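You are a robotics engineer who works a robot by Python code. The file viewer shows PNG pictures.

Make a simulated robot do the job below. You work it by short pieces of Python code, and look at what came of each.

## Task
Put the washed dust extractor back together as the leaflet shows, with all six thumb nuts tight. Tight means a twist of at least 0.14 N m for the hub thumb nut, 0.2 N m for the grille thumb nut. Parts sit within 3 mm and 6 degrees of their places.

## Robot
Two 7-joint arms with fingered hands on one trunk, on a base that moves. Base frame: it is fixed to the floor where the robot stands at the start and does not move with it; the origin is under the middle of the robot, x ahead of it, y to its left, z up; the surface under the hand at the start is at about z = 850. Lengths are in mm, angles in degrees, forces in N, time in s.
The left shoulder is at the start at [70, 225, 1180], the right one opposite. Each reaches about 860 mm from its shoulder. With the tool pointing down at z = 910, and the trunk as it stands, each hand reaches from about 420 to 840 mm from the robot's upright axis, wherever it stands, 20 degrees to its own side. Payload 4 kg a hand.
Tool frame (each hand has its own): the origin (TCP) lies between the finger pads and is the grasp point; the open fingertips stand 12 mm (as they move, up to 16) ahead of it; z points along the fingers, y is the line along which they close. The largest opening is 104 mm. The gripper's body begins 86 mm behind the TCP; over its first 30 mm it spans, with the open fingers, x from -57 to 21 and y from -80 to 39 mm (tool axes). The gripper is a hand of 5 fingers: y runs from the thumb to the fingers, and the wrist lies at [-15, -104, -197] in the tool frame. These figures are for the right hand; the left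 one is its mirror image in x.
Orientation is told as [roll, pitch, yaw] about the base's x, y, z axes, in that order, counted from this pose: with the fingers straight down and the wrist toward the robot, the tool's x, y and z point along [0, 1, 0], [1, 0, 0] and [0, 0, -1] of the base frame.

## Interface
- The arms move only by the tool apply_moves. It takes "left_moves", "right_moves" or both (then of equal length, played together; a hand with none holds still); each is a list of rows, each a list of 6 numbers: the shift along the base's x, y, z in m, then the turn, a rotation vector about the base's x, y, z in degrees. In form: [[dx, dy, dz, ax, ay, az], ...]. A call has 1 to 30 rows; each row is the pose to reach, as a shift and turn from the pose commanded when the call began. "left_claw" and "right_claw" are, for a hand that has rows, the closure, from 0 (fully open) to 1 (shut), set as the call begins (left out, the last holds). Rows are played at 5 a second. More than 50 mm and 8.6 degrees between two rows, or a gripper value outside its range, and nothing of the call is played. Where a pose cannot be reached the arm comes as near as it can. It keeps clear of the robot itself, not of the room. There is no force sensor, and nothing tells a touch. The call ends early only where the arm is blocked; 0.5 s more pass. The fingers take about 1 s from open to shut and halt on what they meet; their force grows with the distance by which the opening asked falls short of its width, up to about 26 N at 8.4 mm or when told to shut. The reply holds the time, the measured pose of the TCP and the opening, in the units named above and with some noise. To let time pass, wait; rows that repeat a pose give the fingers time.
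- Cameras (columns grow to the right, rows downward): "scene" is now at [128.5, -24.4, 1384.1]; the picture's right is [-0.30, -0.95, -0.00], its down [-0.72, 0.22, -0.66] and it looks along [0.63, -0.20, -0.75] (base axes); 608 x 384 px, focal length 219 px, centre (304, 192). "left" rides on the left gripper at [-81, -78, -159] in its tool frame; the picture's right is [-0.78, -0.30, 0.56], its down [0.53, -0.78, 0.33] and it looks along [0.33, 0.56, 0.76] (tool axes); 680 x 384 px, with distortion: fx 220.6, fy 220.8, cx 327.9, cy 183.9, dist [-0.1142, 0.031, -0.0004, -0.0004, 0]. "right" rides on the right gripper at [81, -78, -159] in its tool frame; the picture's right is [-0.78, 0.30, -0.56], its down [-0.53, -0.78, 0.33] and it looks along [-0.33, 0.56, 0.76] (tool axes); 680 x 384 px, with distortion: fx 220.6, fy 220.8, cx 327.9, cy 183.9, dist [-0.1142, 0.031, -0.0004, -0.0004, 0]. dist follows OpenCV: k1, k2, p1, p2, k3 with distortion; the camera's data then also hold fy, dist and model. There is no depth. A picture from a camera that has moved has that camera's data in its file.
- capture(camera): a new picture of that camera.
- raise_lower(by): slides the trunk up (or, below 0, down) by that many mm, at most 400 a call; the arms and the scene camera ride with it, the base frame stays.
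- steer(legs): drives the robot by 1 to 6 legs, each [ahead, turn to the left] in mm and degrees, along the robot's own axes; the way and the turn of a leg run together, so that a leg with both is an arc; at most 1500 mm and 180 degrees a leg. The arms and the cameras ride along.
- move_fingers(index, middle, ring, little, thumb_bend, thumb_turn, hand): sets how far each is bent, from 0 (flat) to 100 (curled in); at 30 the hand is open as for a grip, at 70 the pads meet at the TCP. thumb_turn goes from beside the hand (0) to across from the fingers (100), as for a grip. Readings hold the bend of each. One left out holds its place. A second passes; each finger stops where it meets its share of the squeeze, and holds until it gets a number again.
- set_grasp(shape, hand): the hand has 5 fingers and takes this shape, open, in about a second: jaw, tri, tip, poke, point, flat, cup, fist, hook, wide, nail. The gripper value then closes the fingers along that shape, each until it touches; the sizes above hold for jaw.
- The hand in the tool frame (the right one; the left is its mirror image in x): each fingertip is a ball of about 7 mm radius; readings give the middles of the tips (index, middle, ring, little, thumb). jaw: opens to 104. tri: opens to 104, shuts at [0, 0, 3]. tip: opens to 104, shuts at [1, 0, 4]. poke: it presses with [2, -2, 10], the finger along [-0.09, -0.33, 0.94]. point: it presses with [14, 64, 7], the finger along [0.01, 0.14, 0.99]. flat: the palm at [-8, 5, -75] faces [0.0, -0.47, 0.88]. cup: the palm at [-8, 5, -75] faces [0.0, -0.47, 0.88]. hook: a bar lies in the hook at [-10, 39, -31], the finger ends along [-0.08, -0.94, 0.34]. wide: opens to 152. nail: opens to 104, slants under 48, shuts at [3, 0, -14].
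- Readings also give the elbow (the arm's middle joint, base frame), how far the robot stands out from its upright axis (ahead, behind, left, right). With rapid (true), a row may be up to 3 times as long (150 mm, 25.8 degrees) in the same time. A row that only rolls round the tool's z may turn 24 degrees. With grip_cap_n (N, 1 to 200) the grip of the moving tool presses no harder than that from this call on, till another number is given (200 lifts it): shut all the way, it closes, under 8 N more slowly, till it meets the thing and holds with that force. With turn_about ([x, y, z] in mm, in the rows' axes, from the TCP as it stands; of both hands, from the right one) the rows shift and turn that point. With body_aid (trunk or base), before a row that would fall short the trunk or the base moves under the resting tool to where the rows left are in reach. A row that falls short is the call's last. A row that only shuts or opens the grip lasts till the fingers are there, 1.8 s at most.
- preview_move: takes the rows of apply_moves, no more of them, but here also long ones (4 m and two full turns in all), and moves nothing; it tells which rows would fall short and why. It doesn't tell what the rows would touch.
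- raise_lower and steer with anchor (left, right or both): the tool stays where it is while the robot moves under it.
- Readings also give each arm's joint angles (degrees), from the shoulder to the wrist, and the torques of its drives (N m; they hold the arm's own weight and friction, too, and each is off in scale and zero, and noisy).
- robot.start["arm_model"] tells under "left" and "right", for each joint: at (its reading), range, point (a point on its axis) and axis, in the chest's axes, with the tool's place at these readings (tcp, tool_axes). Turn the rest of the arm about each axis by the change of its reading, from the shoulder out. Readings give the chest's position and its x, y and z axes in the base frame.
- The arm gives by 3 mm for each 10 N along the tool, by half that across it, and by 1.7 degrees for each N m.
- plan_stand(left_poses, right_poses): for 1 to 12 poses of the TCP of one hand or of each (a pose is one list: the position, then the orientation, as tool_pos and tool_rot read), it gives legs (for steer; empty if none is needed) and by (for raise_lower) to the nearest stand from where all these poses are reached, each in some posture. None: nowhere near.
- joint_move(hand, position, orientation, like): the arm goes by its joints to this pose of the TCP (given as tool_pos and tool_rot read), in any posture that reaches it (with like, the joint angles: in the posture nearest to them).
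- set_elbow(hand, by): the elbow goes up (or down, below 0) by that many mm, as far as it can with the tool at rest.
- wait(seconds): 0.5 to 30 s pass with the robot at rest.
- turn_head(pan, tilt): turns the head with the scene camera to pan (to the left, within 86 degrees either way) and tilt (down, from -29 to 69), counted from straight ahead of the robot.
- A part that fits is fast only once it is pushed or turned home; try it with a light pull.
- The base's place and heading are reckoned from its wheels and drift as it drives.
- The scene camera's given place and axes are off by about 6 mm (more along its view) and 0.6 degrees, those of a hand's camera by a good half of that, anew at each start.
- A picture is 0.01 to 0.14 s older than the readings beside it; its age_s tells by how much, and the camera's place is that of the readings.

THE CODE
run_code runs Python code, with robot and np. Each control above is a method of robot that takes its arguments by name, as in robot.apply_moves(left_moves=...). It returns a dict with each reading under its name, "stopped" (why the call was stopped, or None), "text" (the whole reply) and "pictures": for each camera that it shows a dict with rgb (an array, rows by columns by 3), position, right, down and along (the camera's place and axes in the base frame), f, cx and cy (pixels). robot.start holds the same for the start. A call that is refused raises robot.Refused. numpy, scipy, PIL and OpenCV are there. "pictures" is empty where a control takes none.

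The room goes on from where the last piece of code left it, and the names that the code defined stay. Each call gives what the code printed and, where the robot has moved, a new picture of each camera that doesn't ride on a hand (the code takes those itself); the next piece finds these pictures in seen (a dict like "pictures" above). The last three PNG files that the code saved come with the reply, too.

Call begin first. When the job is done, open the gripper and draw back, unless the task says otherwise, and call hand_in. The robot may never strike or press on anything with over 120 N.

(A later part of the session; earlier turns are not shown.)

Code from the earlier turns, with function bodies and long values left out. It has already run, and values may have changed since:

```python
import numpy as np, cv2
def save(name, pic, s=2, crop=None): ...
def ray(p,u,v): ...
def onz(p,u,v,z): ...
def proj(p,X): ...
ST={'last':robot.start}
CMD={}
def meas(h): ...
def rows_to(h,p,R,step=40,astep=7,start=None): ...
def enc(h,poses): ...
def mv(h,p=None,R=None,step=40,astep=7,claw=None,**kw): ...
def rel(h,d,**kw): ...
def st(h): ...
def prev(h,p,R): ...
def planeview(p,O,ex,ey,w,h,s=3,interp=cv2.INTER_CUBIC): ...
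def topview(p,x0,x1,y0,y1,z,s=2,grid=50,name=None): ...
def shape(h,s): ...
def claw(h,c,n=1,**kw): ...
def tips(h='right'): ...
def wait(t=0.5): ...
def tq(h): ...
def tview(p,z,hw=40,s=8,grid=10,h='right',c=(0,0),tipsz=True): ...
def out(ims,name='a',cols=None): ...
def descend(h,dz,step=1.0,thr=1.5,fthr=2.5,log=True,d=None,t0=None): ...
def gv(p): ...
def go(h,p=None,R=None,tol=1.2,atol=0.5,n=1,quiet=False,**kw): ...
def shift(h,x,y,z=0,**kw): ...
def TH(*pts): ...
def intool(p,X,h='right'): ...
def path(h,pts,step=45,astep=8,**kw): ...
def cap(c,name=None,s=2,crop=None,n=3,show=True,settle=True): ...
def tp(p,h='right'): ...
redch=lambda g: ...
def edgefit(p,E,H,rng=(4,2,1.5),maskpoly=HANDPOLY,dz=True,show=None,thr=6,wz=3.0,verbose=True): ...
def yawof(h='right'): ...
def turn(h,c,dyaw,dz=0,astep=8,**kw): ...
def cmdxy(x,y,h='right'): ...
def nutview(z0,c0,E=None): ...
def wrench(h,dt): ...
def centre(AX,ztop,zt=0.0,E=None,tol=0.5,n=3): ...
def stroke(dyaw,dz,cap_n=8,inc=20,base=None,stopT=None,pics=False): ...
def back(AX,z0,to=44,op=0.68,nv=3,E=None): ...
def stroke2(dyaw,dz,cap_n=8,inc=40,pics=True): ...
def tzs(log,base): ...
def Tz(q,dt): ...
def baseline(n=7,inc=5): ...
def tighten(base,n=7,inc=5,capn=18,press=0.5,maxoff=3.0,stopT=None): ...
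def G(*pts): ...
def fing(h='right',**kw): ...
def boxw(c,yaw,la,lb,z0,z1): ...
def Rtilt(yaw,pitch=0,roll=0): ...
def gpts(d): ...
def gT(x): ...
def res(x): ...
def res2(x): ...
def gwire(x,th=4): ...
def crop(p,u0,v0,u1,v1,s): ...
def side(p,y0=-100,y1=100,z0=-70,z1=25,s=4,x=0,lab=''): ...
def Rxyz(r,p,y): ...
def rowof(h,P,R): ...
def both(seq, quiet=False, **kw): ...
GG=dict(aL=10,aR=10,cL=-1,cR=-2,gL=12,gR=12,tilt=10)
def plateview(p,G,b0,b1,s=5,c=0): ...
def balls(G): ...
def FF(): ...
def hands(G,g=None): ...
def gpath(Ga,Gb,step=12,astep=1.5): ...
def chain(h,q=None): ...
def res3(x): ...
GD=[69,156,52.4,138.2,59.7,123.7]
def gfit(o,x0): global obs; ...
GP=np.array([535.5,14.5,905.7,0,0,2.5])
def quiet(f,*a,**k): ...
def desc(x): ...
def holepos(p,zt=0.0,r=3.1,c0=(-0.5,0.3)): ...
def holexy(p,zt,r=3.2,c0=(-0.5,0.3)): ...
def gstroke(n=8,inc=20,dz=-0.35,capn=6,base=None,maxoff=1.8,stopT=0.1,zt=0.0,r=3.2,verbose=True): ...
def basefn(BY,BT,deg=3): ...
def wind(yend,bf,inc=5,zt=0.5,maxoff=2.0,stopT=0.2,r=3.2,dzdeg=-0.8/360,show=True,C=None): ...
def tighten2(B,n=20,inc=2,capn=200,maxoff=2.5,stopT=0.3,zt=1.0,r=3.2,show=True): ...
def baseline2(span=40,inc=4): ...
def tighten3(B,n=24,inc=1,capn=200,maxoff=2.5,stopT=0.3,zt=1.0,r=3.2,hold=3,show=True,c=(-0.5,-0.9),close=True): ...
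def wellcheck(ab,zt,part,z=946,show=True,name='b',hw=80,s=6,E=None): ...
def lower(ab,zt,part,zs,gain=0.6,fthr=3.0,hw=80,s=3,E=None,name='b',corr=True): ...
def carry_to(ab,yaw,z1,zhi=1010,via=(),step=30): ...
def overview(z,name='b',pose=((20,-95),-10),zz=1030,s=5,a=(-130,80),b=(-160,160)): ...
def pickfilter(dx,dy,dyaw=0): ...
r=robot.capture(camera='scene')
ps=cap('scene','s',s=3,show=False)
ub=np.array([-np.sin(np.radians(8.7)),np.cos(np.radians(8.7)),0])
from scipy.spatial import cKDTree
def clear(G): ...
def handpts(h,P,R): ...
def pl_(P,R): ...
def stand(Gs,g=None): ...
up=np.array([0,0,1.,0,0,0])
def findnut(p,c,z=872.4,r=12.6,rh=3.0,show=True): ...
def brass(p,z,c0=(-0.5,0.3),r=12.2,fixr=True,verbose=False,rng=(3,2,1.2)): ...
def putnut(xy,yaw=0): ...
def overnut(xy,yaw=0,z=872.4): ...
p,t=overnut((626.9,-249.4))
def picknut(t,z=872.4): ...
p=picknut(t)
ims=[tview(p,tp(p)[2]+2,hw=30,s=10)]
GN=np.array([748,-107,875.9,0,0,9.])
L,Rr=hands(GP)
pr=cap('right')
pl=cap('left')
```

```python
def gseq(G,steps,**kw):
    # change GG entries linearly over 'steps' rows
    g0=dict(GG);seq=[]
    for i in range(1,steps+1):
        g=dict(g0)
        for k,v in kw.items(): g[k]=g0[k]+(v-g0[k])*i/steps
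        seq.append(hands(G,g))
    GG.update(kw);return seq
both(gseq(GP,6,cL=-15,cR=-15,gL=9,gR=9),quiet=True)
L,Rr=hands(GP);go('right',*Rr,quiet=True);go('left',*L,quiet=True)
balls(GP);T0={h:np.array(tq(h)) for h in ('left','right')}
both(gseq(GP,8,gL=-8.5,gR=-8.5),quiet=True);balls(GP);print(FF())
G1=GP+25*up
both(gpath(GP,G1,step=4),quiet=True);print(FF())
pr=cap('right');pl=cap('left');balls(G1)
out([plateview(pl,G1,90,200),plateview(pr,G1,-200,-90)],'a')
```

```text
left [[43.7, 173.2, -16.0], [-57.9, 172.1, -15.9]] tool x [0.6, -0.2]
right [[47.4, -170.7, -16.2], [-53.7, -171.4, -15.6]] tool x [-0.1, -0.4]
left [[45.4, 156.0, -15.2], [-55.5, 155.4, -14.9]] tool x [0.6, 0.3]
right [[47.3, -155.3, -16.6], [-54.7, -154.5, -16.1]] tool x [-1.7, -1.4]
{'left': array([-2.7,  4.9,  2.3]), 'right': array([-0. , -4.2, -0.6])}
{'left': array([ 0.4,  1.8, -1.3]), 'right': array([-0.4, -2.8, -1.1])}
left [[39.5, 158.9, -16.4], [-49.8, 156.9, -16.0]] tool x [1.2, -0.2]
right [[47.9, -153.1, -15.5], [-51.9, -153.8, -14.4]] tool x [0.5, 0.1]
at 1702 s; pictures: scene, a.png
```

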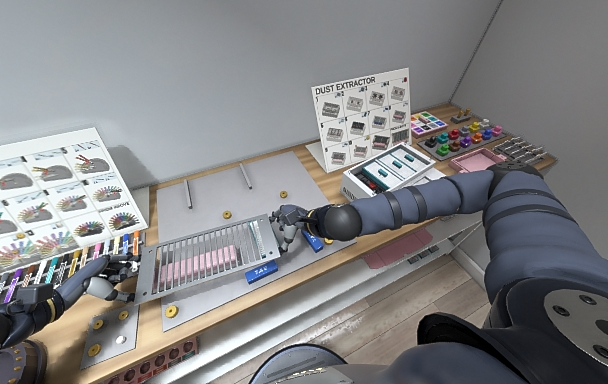

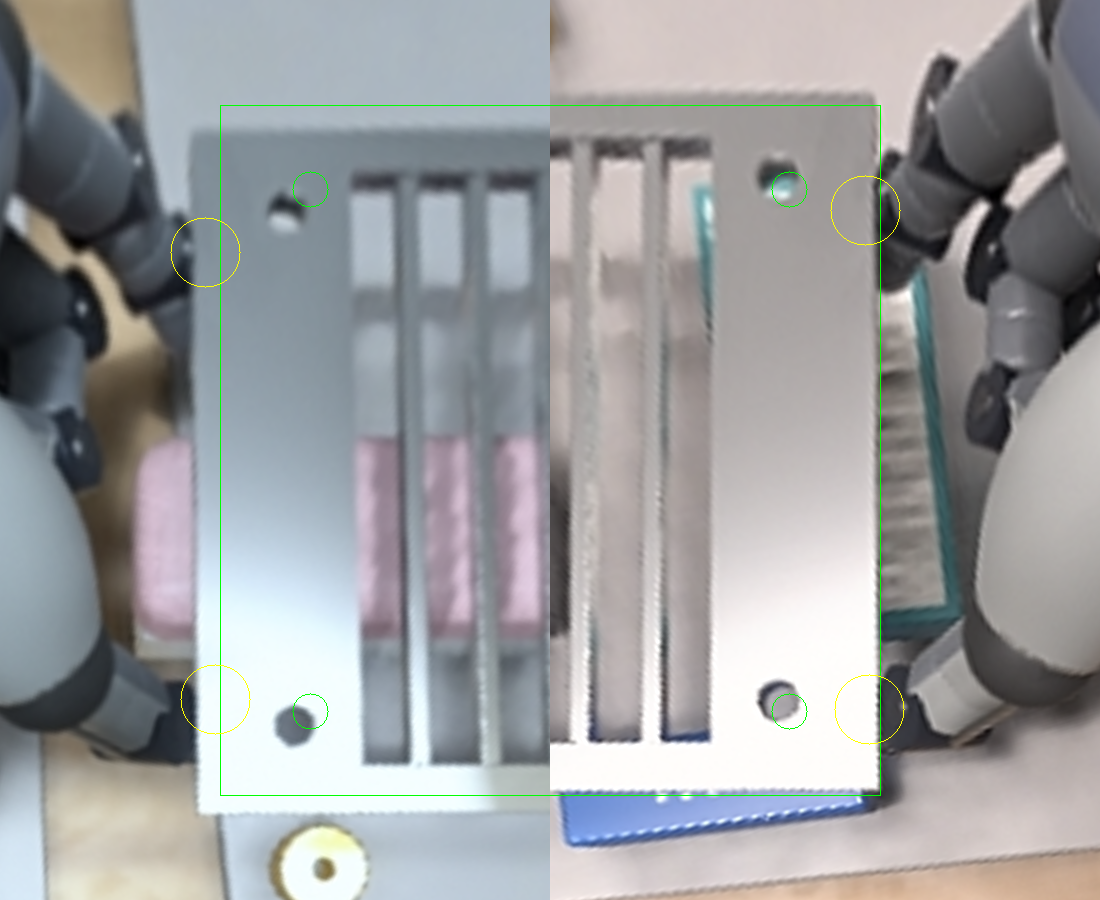

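```python
print(GD)
for i in range(3):
    wait(1.0);balls(G1);print(ST['last']['left_opening'],ST['last']['left_bend'],ST['last']['right_opening'],ST['last']['right_bend'])
pr=cap('right');pl=cap('left','l')
out([plateview(pl,G1,90,200),plateview(pr,G1,-200,-90)],'a')
```

```text
[69, 156, 52.4, 138.2, 59.7, 123.7]
left [[43.3, 158.8, -16.2], [-53.7, 157.8, -15.6]] tool x [1.2, 0.5]
right [[49.5, -153.5, -16.3], [-50.8, -153.6, -14.8]] tool x [-0.4, 0.1]
85.8 [38.0, 94.0, 96.0, 97.0, 37.0, 99.0] 82.8 [37.0, 93.0, 95.0, 96.0, 38.0, 98.0]
left [[43.4, 158.9, -16.2], [-53.6, 157.9, -15.6]] tool x [1.2, 0.5]
right [[45.5, -154.0, -16.9], [-48.1, -153.9, -16.5]] tool x [-0.9, -1.0]
85.9 [38.0, 94.0, 96.0, 97.0, 37.0, 99.0] 87.9 [38.0, 93.0, 96.0, 97.0, 37.0, 99.0]
left [[43.4, 157.2, -15.2], [-53.6, 157.7, -15.7]] tool x [-0.5, 0.5]
right [[45.1, -153.8, -17.8], [-48.2, -153.7, -16.5]] tool x [-1.5, -1.0]
82.7 [38.0, 94.0, 96.0, 97.0, 38.0, 99.0] 85.0 [39.0, 97.0, 99.0, 100.0, 38.0, 99.0]
at 1706 s; pictures: scene, l.png, a.png
```

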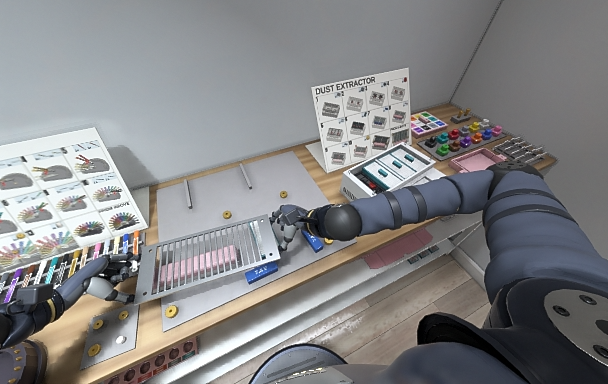

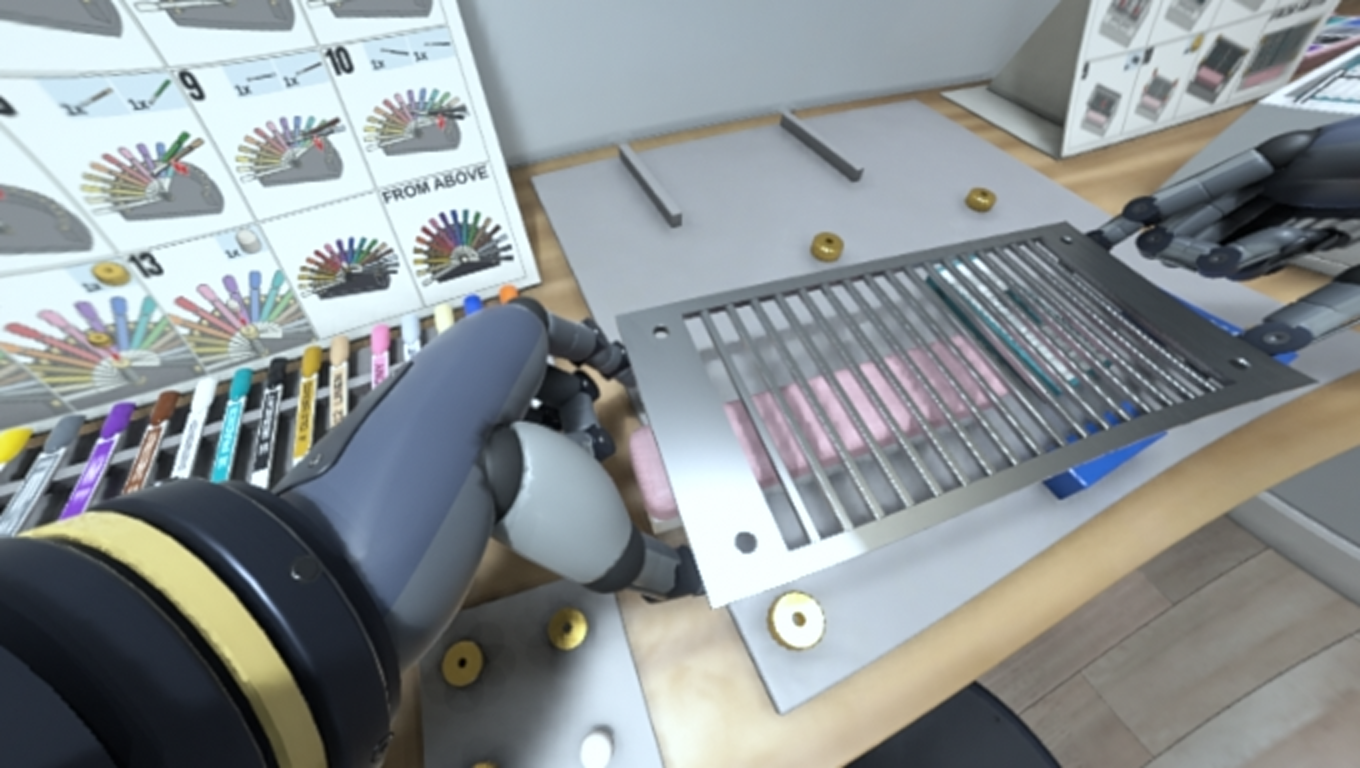

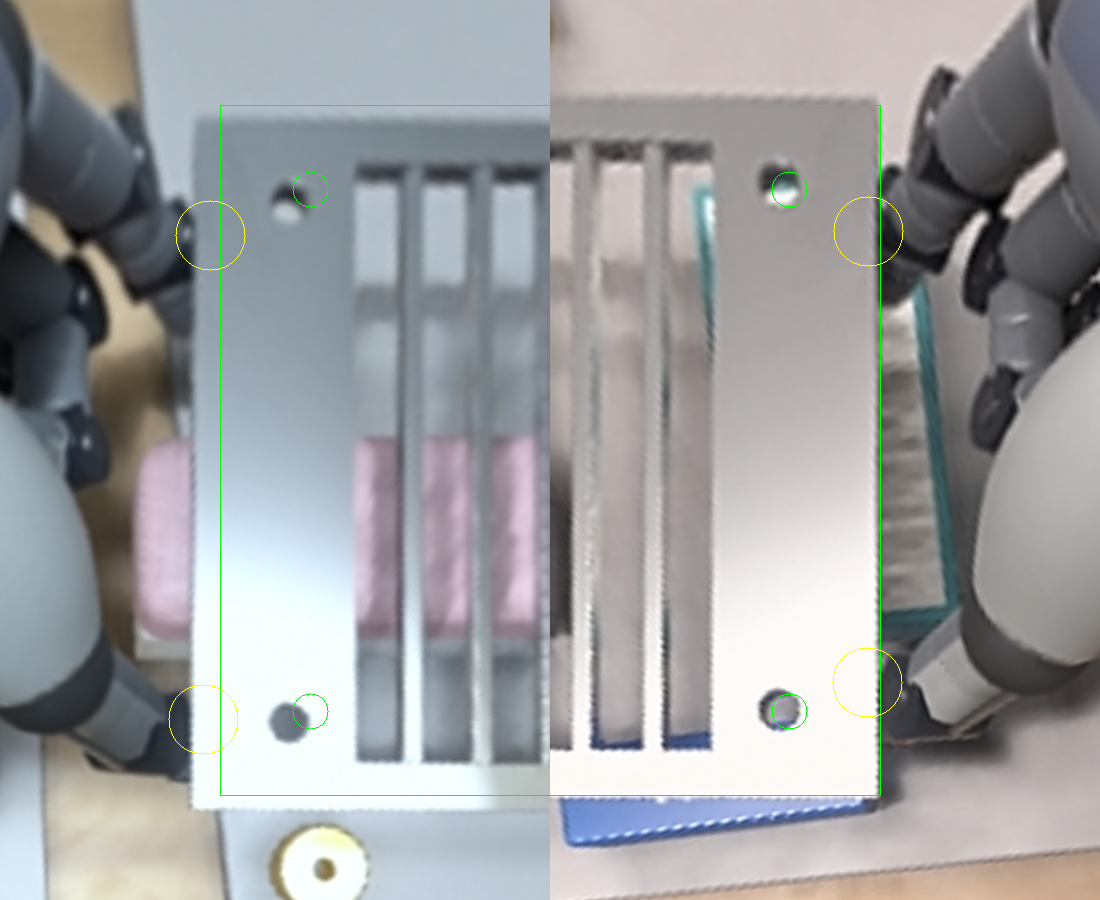

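```python
G2=GP+42*up
GN=np.array([750,-107,875.9,0,0,9.])
G3=GN.copy();G3[2]=G2[2]
Gm=(G2+G3)/2
both(gpath(G1,G2,step=6)+gpath(G2,Gm,step=12),quiet=True)
pr=cap('right',n=1);pl=cap('left',n=1,settle=False);balls(Gm)
out([plateview(pl,Gm,90,200),plateview(pr,Gm,-200,-90)],'a')
```

```text
left [[43.8, 154.5, -17.2], [-53.5, 156.6, -16.8]] tool x [0.3, 2.2]
right [[43.1, -154.0, -15.7], [-50.2, -154.8, -15.8]] tool x [-0.2, -1.2]
at 1711 s; pictures: scene, a.png
```

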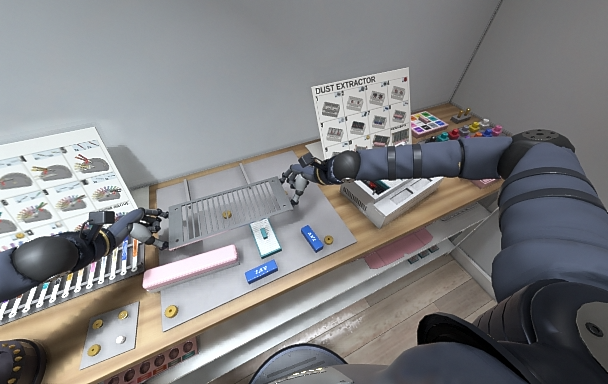

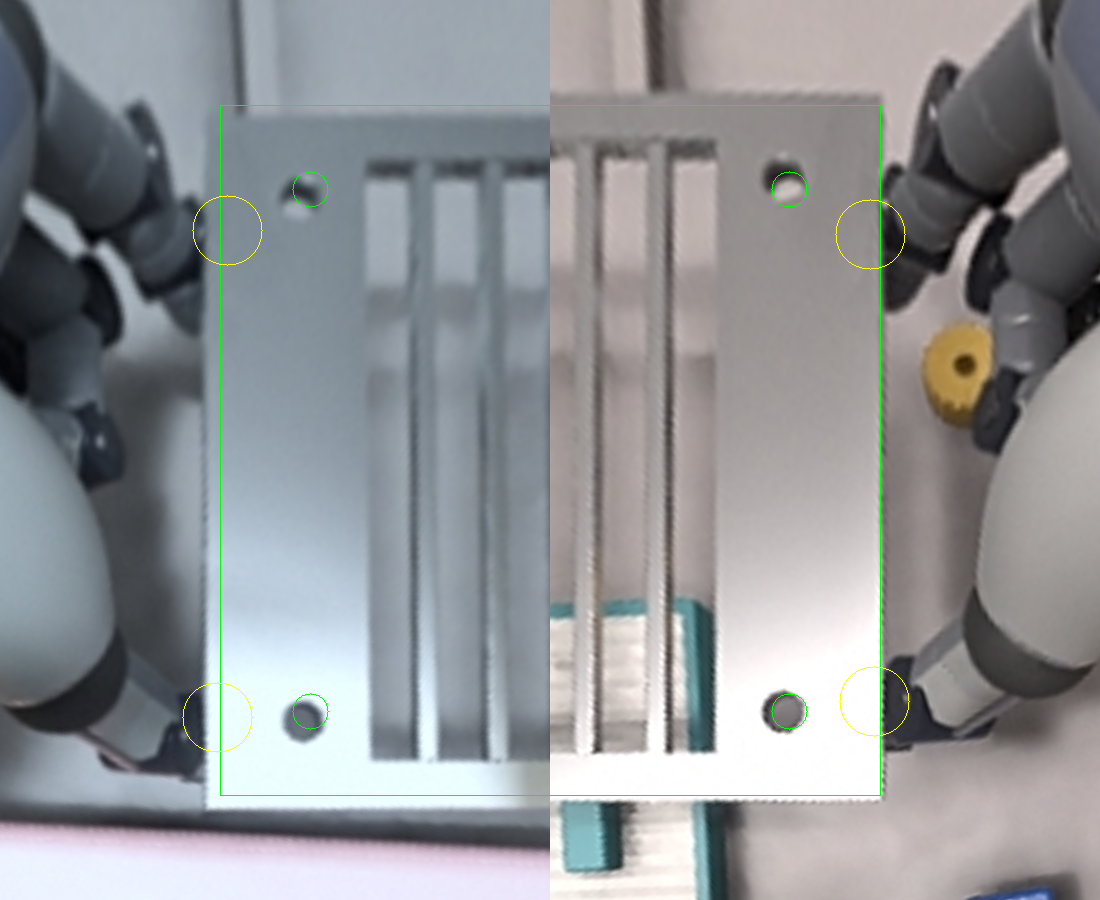

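```python
G4=GN+14*up
both(gpath(Gm,G3,step=12)+gpath(G3,G4,step=8),quiet=True)
pr=cap('right','r',n=1);pl=cap('left',n=1,settle=False);balls(G4);st('left');st('right')
out([plateview(pl,G4,60,200),plateview(pr,G4,-200,-60)],'a')
```

```text
left [[43.5, 154.5, -17.2], [-54.8, 155.8, -16.7]] tool x [0.3, 0.9]
right [[46.3, -155.3, -16.6], [-53.1, -155.8, -15.3]] tool x [-1.1, -1.0]
left t 1716.8 pos [720.7  47.3 876.6] rot [-35.3  -0.1   9. ] err [ 0.1  0.5 -1.2] aerr [-0.3 -0.1 -0. ] open 84.6 q [  78.   50. -108.   98.   33.  -25.  108.]
right t 1716.8 pos [ 772.1 -262.1  877.4] rot [34.8  0.3  9. ] err [ 0.6 -0.1 -0.4] aerr [-0.2  0.3  0. ] open 85.3 q [  76.   42. -100.   72.  115.  -23.   12.]
at 1717 s; pictures: scene, r.png, a.png
```

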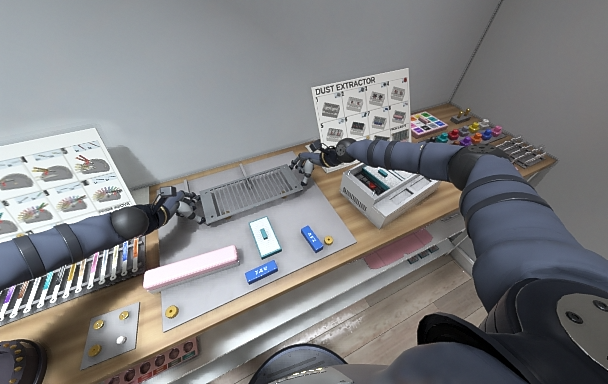

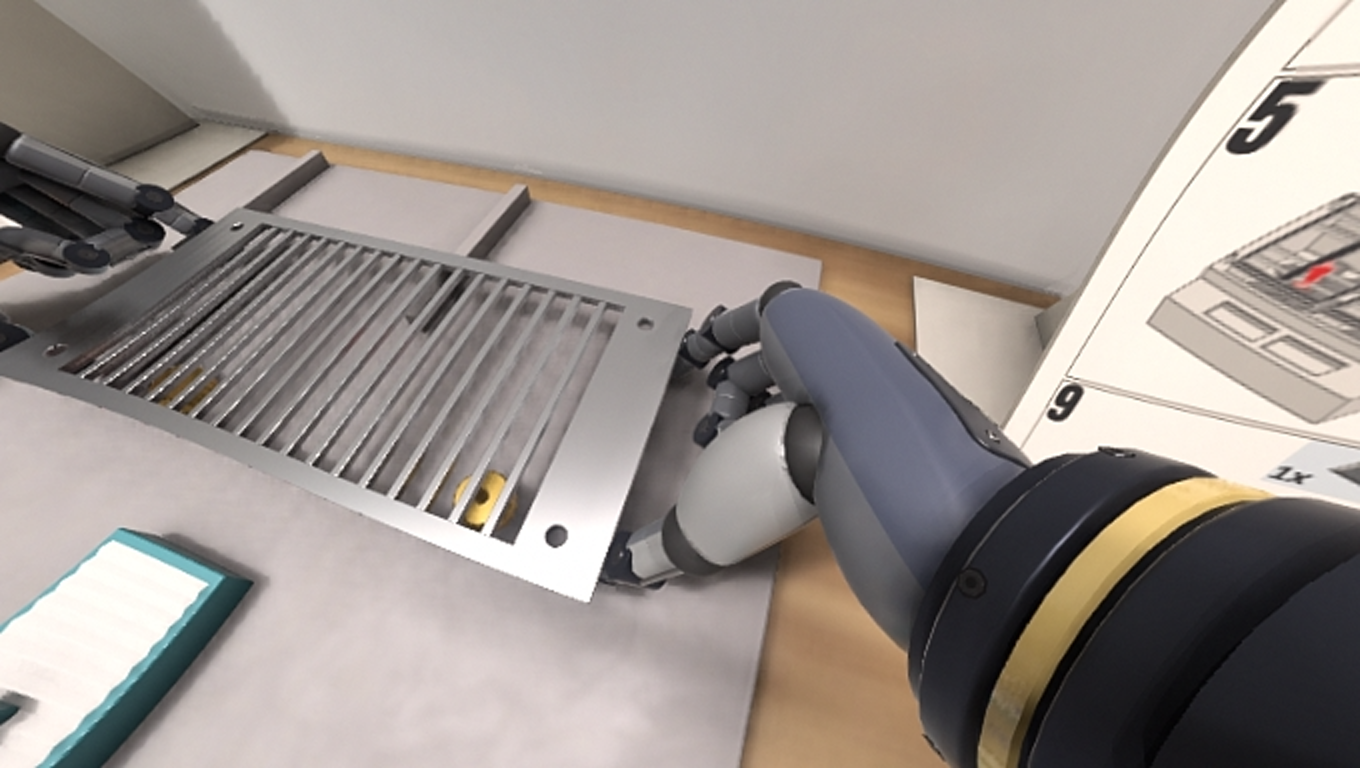

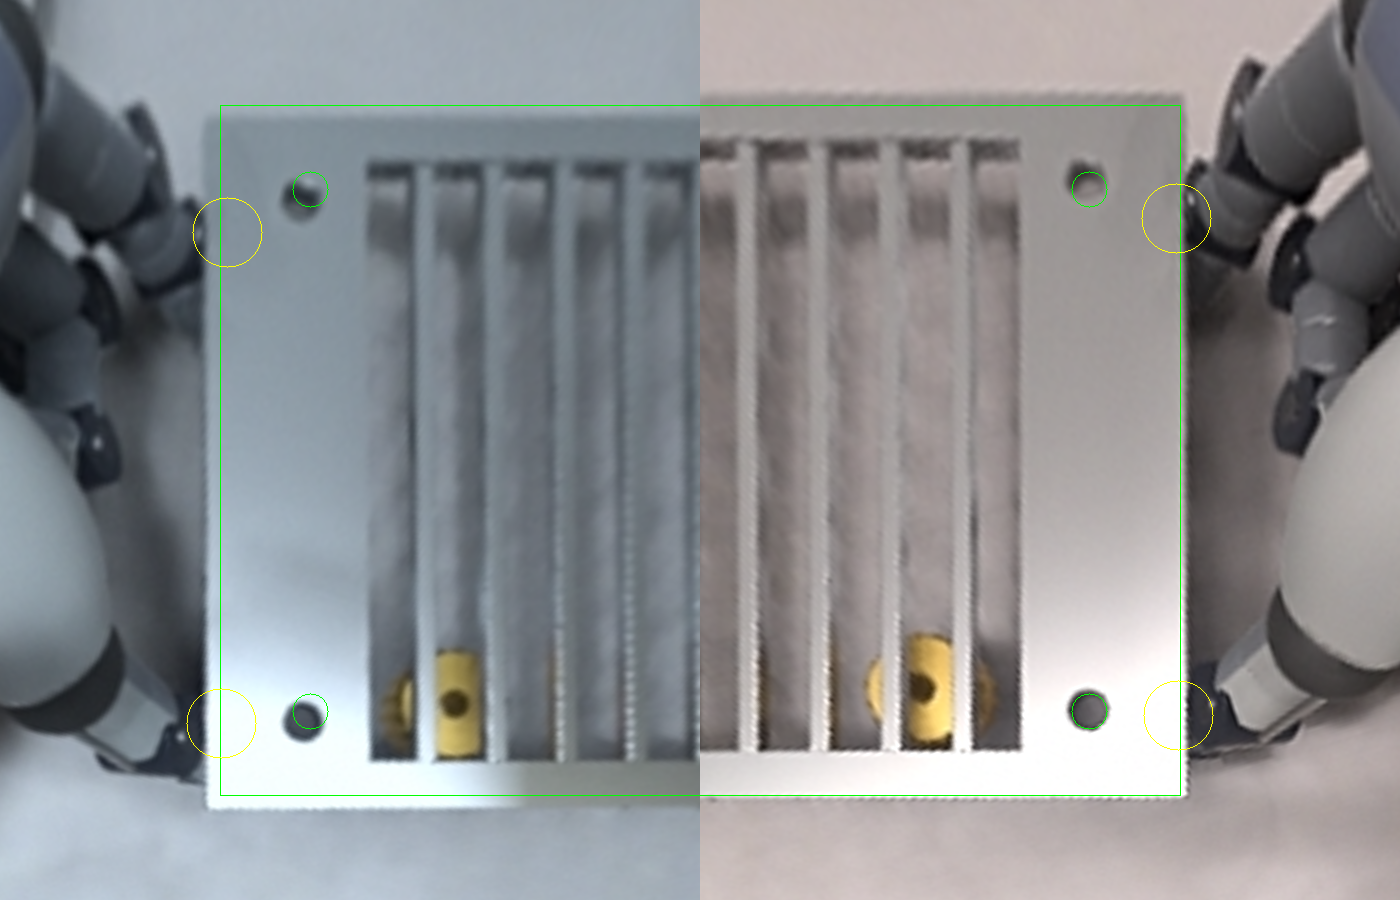

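```python
ps2=cap('scene',n=2)
def lineplane(p,uv1,uv2):
    a=ray(p,*uv1);b=ray(p,*uv2)
    a=np.array(a[1] if isinstance(a,tuple) else a);b=np.array(b[1] if isinstance(b,tuple) else b)
    n=np.cross(a,b);return n/np.linalg.norm(n),np.array(p['position'])
n1,c1=lineplane(pr,(1005/2,425/2),(1283/2,2/2))
DL=[]
for uv in [(978,512),(935,253)]:
    d=ray(ps,uv[0]/3-.33,uv[1]/3-.33);d=np.array(d[1] if isinstance(d,tuple) else d);c=np.array(ps['position'])
    DL.append(c+d*((c1-c)@n1)/(d@n1))
print(DL)
DP=np.array([DL[0]+(DL[1]-DL[0])*t-ub*w for t in np.linspace(0,1,60) for w in np.linspace(0,200,40)]);KD=cKDTree(DP)
hp=handpts('right',*meas('right'));d,i=KD.query(hp);k=d.argmin();print(d[k],hp[k],DP[i[k]],meas('right')[1].T@(hp[k]-meas('right')[0]))
ex=-ub;ey=(DL[0]-DL[1]);L_=np.linalg.norm(ey);ey/=L_
O=DL[1]+30*ub-30*ey
out([planeview(ps,O,ex,ey,500,360,2),planeview(ps2,O,ex,ey,500,360,2)],'a')
```

```text
[array([ 730.4, -355.9,  906. ]), array([ 903.3, -359. , 1116.6])]
2.3067413564751744 [ 776.1 -367.5  961.7] [ 775.9 -366.8  959.5] [ -38.  -13. -129.]
at 1717 s; pictures: scene, a.png
```

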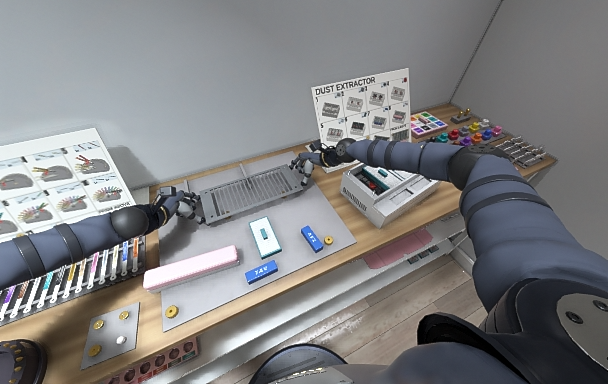

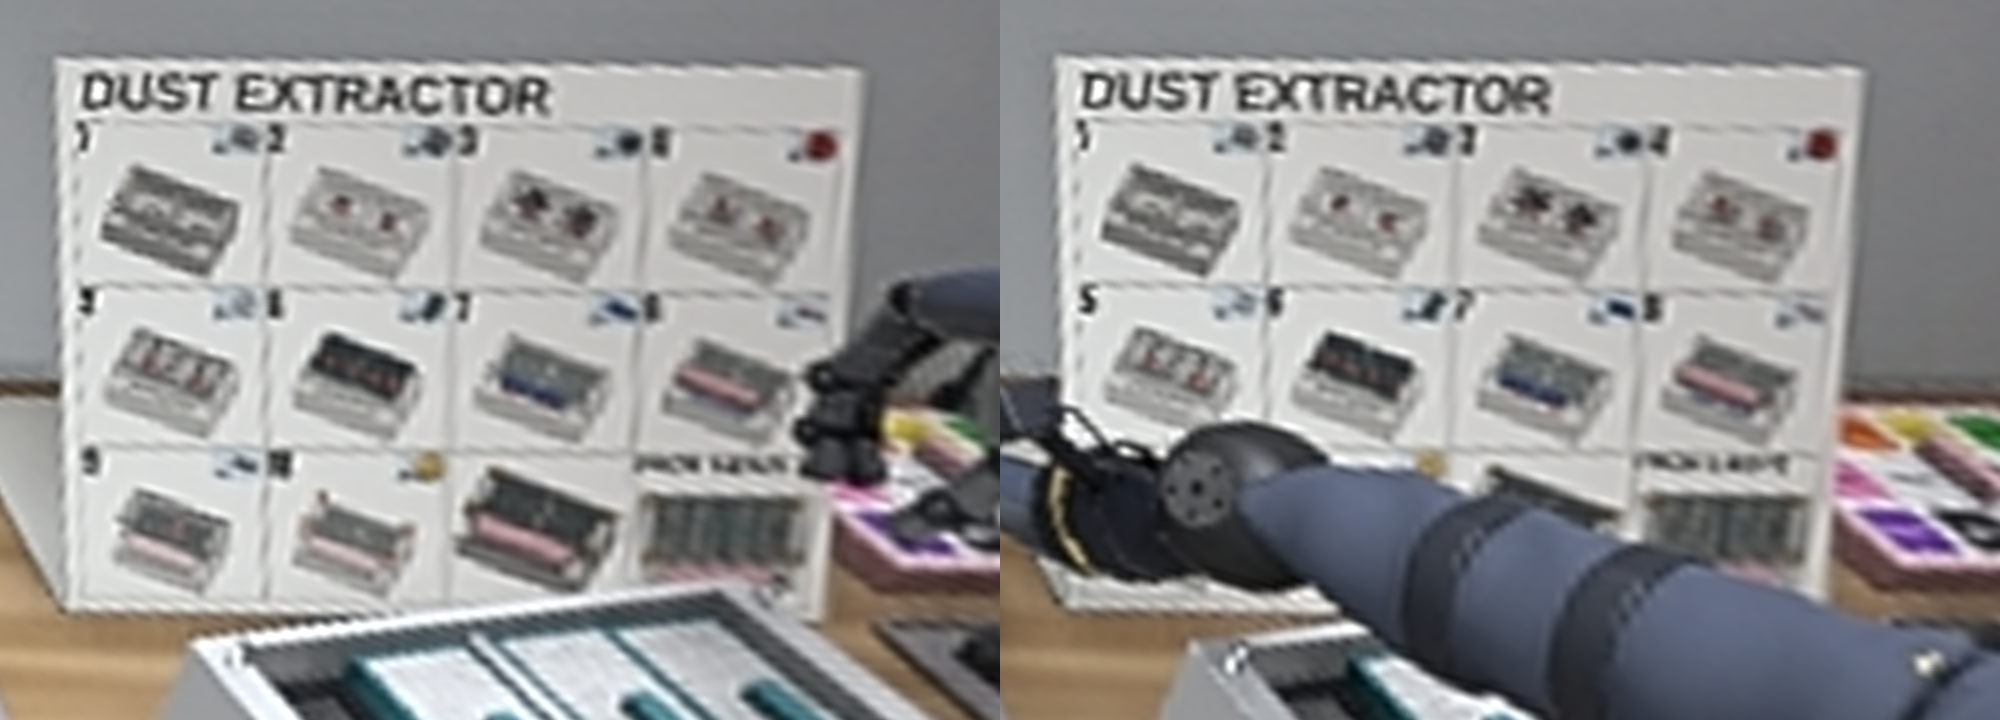

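```python
B_=np.array(onz(ps,978/3-.33,512/3-.33,857));print(B_,onz(pr,915/2,277/2,858),onz(ps,917/3-.33,432/3-.33,858))
d=ray(ps,935/3-.33,253/3-.33);d=np.array(d[1] if isinstance(d,tuple) else d);c=np.array(ps['position'])
T_=c+d*((B_-c)@ub)/(d@ub);print(T_)
print(np.array(proj(pr,np.array([B_+(T_-B_)*t for t in np.linspace(0,1,9)])))*2)
DL=[B_,T_]
DP=np.array([DL[0]+(DL[1]-DL[0])*t-ub*w for t in np.linspace(0,1,60) for w in np.linspace(0,430,80)]);KD=cKDTree(DP)
hp=handpts('right',*meas('right'));d,i=KD.query(hp);k=d.argmin();print(d[k],hp[k],DP[i[k]],meas('right')[1].T@(hp[k]-meas('right')[0]))
print(chain('right')[0])
save('l.png',cap('left',n=2),3,crop=(400,20,680,200))
```

```text
[ 777.9 -378.4  857. ] [ 970.3 -364.1  858. ] [ 952.  -356.3  858. ]
[ 903.7 -359.1 1116.4]
[[   890.8    561.9]
 [   929.3    504. ]
 [   975.     431.8]
 [  1029.2    341.4]
 [  1096.1    227.3]
 [  1203.4     68. ]
 [  1568.7   -324.2]
 [  4196.7  -3002.1]
 [ 36617.6 -40310.1]]
8.296892718820079 [ 832.9 -375.1  950. ] [ 825.7 -376.6  953.7] [ -58.   42. -129.]
[[ 185.1 -255.3 1214. ]
 [ 184.7 -325.3 1214. ]
 [ 255.4 -392.1 1195.6]
 [ 432.4 -533.4 1146.1]
 [ 521.1 -503.2 1108.2]
 [ 688.9 -401.8 1030.7]
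 [ 717.5 -371.9  994.5]]
at 1718 s; pictures: scene, l.png
```

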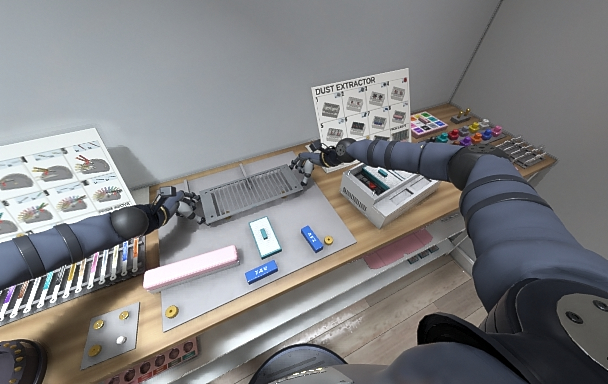

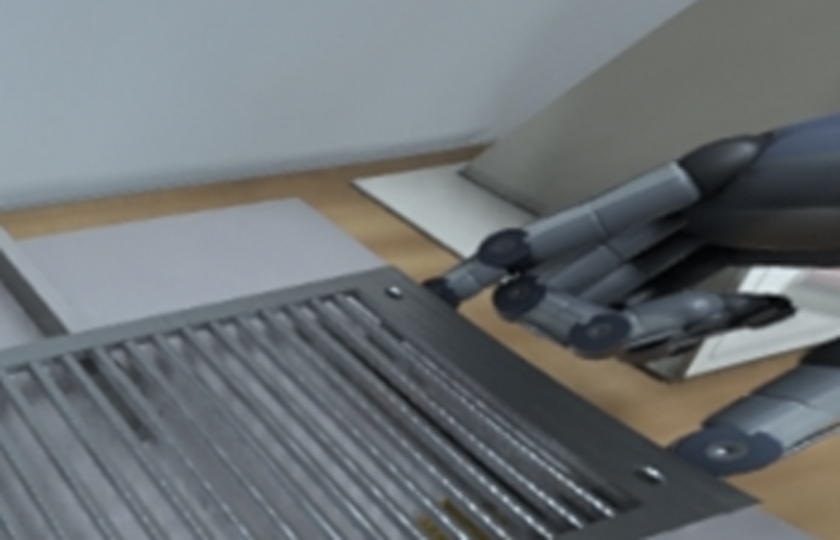

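```python
GN=np.array([748,-102,875.9,0,0,6.])
G5=GN+14*up;G6=GN+9.7*up
both(gpath(G4,G5,step=3,astep=0.7),quiet=True)
T0={h:np.array(tq(h)) for h in ('left','right')}
both(gpath(G5,G6,step=1.5),quiet=True);balls(GN);print(FF())
ims=[]
for g in (-5,-2,1,4):
    both(gseq(G6,5,gL=g,gR=g),quiet=True);balls(GN);print(g,FF())
pr=cap('right','r',n=2);pl=cap('left',n=2,settle=False)
out([plateview(pl,GN,60,200),plateview(pr,GN,-200,-60)],'a')
```

```text
left [[44.1, 155.3, -6.9], [-54.7, 156.8, -6.2]] tool x [0.3, 1.9]
right [[47.3, -155.2, -7.8], [-52.1, -156.0, -7.0]] tool x [-1.1, -1.0]
{'left': array([ 0.8, -0.8, -0.5]), 'right': array([-0.4,  0.2,  0.3])}
left [[42.8, 157.9, -7.4], [-54.5, 158.4, -5.6]] tool x [0.3, 0.5]
right [[45.8, -156.9, -7.5], [-53.3, -158.8, -7.5]] tool x [0.3, -1.0]
-5 {'left': array([ 0.2, -0.6, -0.3]), 'right': array([ 0.3,  0.9, -0.7])}
left [[42.9, 161.6, -6.1], [-54.1, 162.8, -5.1]] tool x [0.3, 1.5]
right [[45.5, -159.2, -5.1], [-53.6, -161.1, -5.3]] tool x [0.3, -1.0]
-2 {'left': array([-0.1, -0.9,  0.6]), 'right': array([0.1, 1.4, 0.9])}
left [[44.5, 165.8, -6.1], [-56.1, 166.6, -6.3]] tool x [0.0, 1.6]
right [[48.1, -163.9, -6.6], [-53.2, -165.8, -5.8]] tool x [-0.1, -0.8]
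1 {'left': array([ 0.9, -1.4,  0.4]), 'right': array([0.7, 1.7, 0.5])}
left [[43.8, 166.8, -6.0], [-57.3, 166.2, -5.8]] tool x [0.0, 0.2]
right [[48.5, -166.7, -6.4], [-52.8, -168.6, -5.6]] tool x [-0.1, -0.8]
4 {'left': array([ 1.4, -2.7,  0.1]), 'right': array([-0.2,  1. ,  1.2])}
at 1727 s; pictures: scene, r.png, a.png
```

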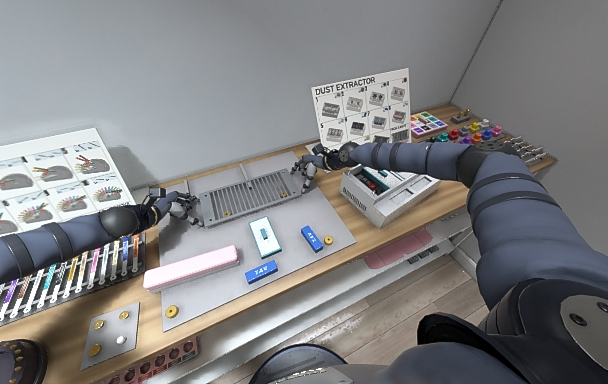

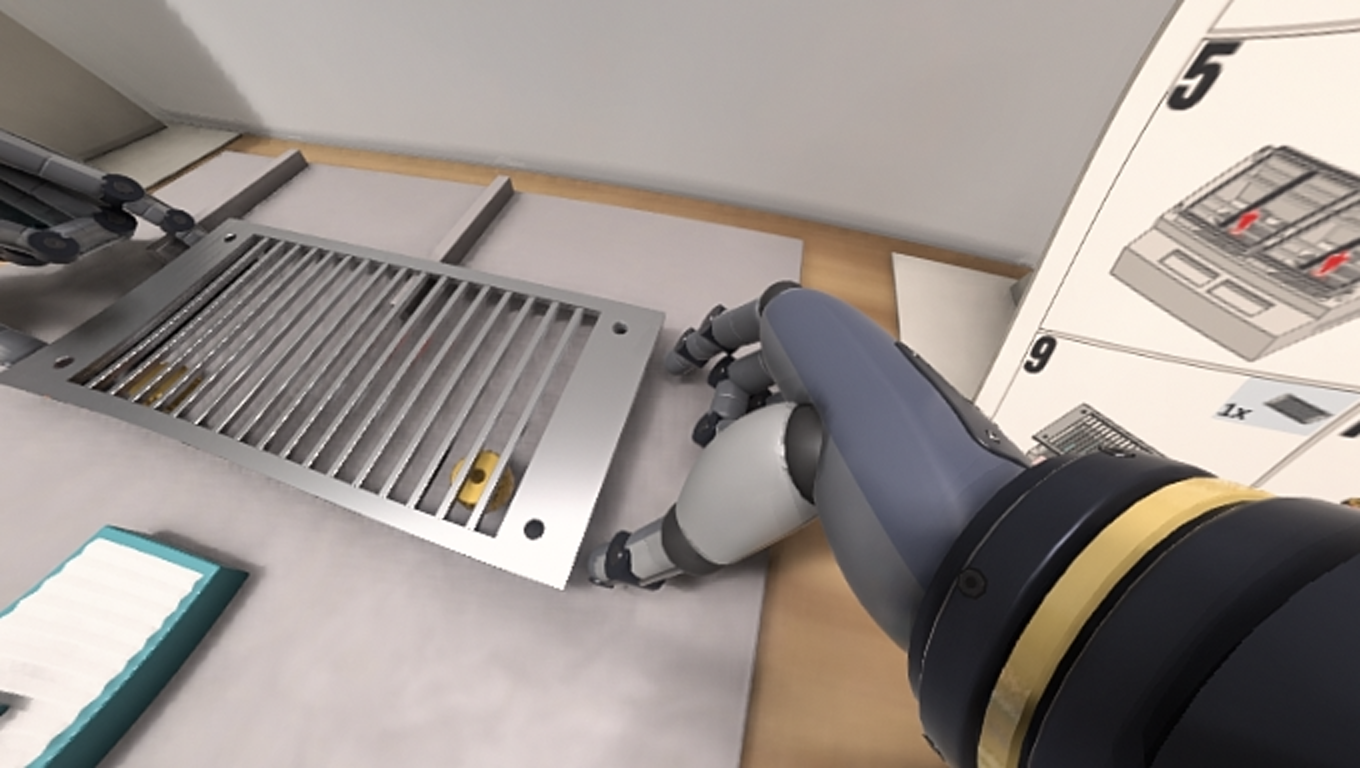

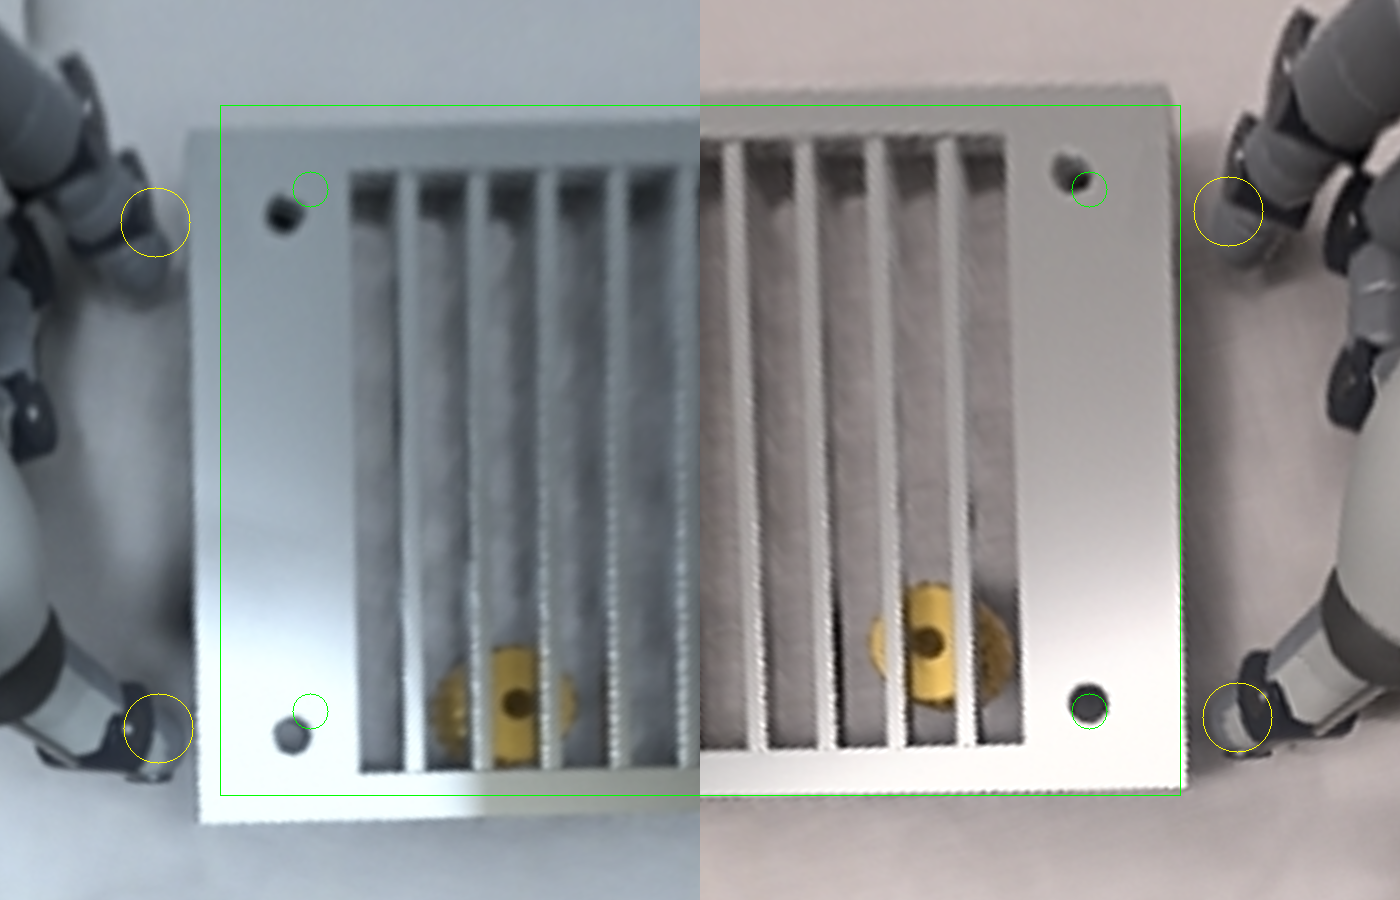

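```python
both(gseq(G6,3,gL=7.5,gR=4),quiet=True)
both(gseq(G6,8,cL=25,cR=25),quiet=True)
Pl,Rl=CMD['left'];Pr,Rr_=CMD['right']
mv('right',Pr+[-30,20,40],step=20,quiet=True);mv('left',Pl+[-30,0,50],step=20,quiet=True)
path('left',[([600,150,1050],[-15,0,0]),([520,270,1130],[0,0,0])],step=35,astep=6)
path('right',[([680,-200,990],[10,0,0]),([600,-130,960],[0,0,-20])],step=30,astep=6)
shape('right','tri');claw('right',0.72,3,grip_cap_n=9)
GPK=np.array([748,-100,875.9,0,0,7.2])
pr=cap('right','r')
out([topview(pr,430,850,-300,100,874.5,s=3,grid=20)],'a')
```

```text
left t 1734.9 pos [ 519.7  271.4 1128.7] rot [-0.6 -0.1  0.1] err [-0.3  1.4 -1.3] aerr [-0.6 -0.1  0.1] open 86.1 q [ 138.   95. -110.  131.   84.  -84.   37.]
right t 1737.1 pos [ 600.7 -129.3  961.1] rot [ -0.2  -0.1 -20.2] err [0.7 0.7 1.1] aerr [-0.2 -0.  -0.2] open 86.8 q [ 107.   13. -116.  114.   64.  -82.  125.]
at 1741 s; pictures: scene, r.png, a.png
```

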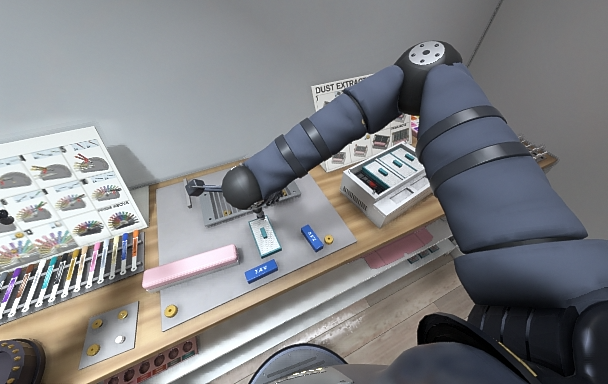

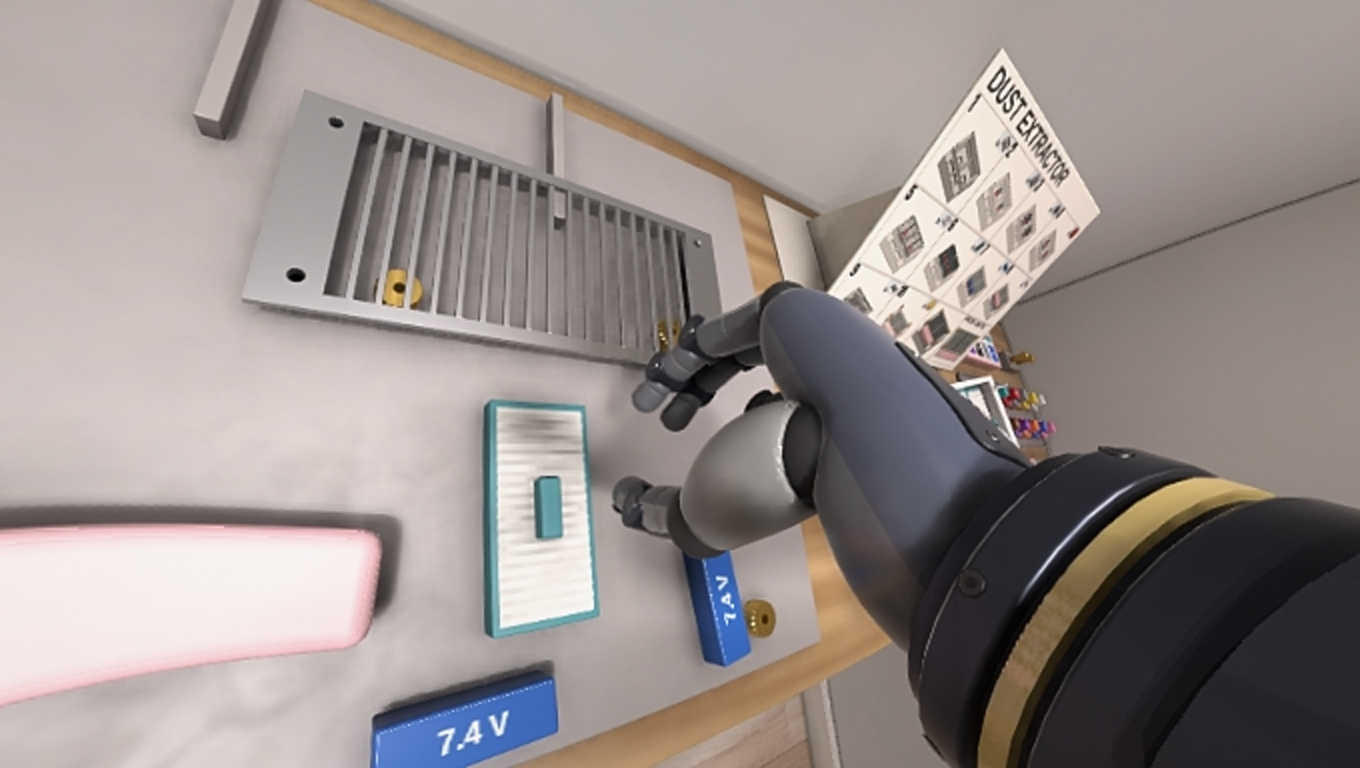

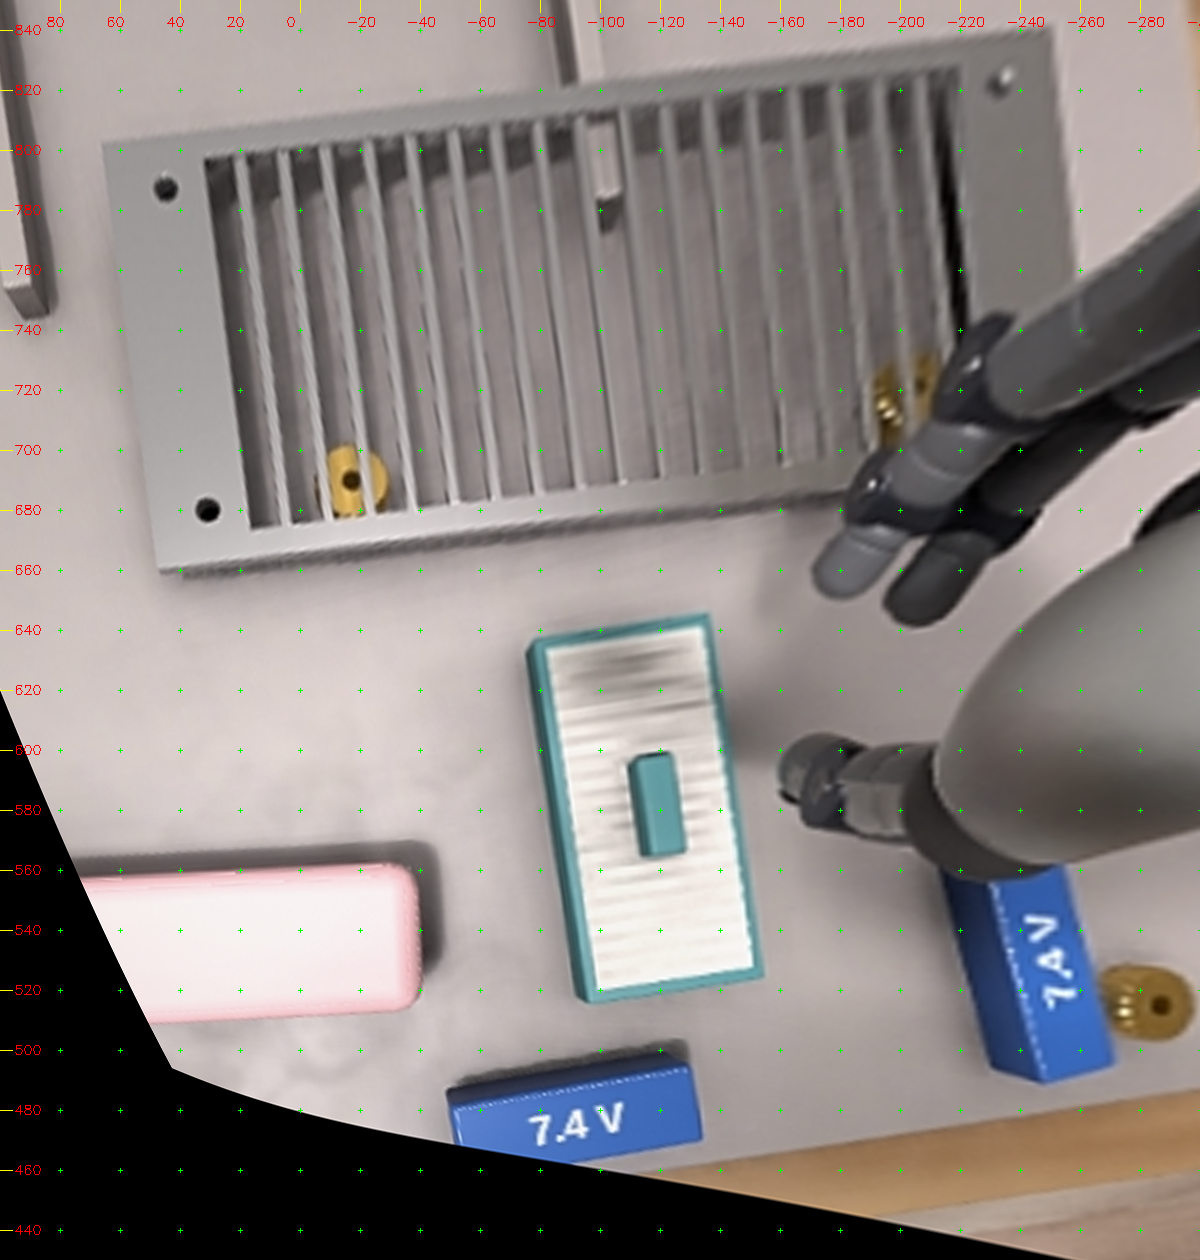

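```python
prev('right',[580.3,-116.3,915],[0,0,-81]);prev('right',[580.3,-116.3,884],[0,0,-81])
print(ST['last']["right joints allow a turn about the tool's z of"])
r=robot.preview_move(right_moves=enc('right',rows_to('right',[580.3,-116.3,884],Rtilt(-81),100,20)));print({k:v for k,v in r.items() if k!='pictures'})
```

```text
every row is in reach
right fingertips at the last pose, as now bent (base frame): [[593.0, -136.0, 911.0], [575.0, -139.0, 911.0], [555.0, -112.0, 970.0], [544.0, -113.0, 977.0], [577.0, -94.0, 912.0]]
every row is in reach
right fingertips at the last pose, as now bent (base frame): [[593.0, -136.0, 880.0], [575.0, -139.0, 880.0], [555.0, -112.0, 939.0], [544.0, -113.0, 946.0], [577.0, -94.0, 881.0]]
Traceback (most recent call last):
  File "code216", line 2, in <module>
    print(ST['last']["right joints allow a turn about the tool's z of"])
          ~~~~~~~~~~^^^^^^^^^^^^^^^^^^^^^^^^^^^^^^^^^^^^^^^^^^^^^^^^^^^
KeyError: "right joints allow a turn about the tool's z of"
at 1741 s; pictures: scene
```

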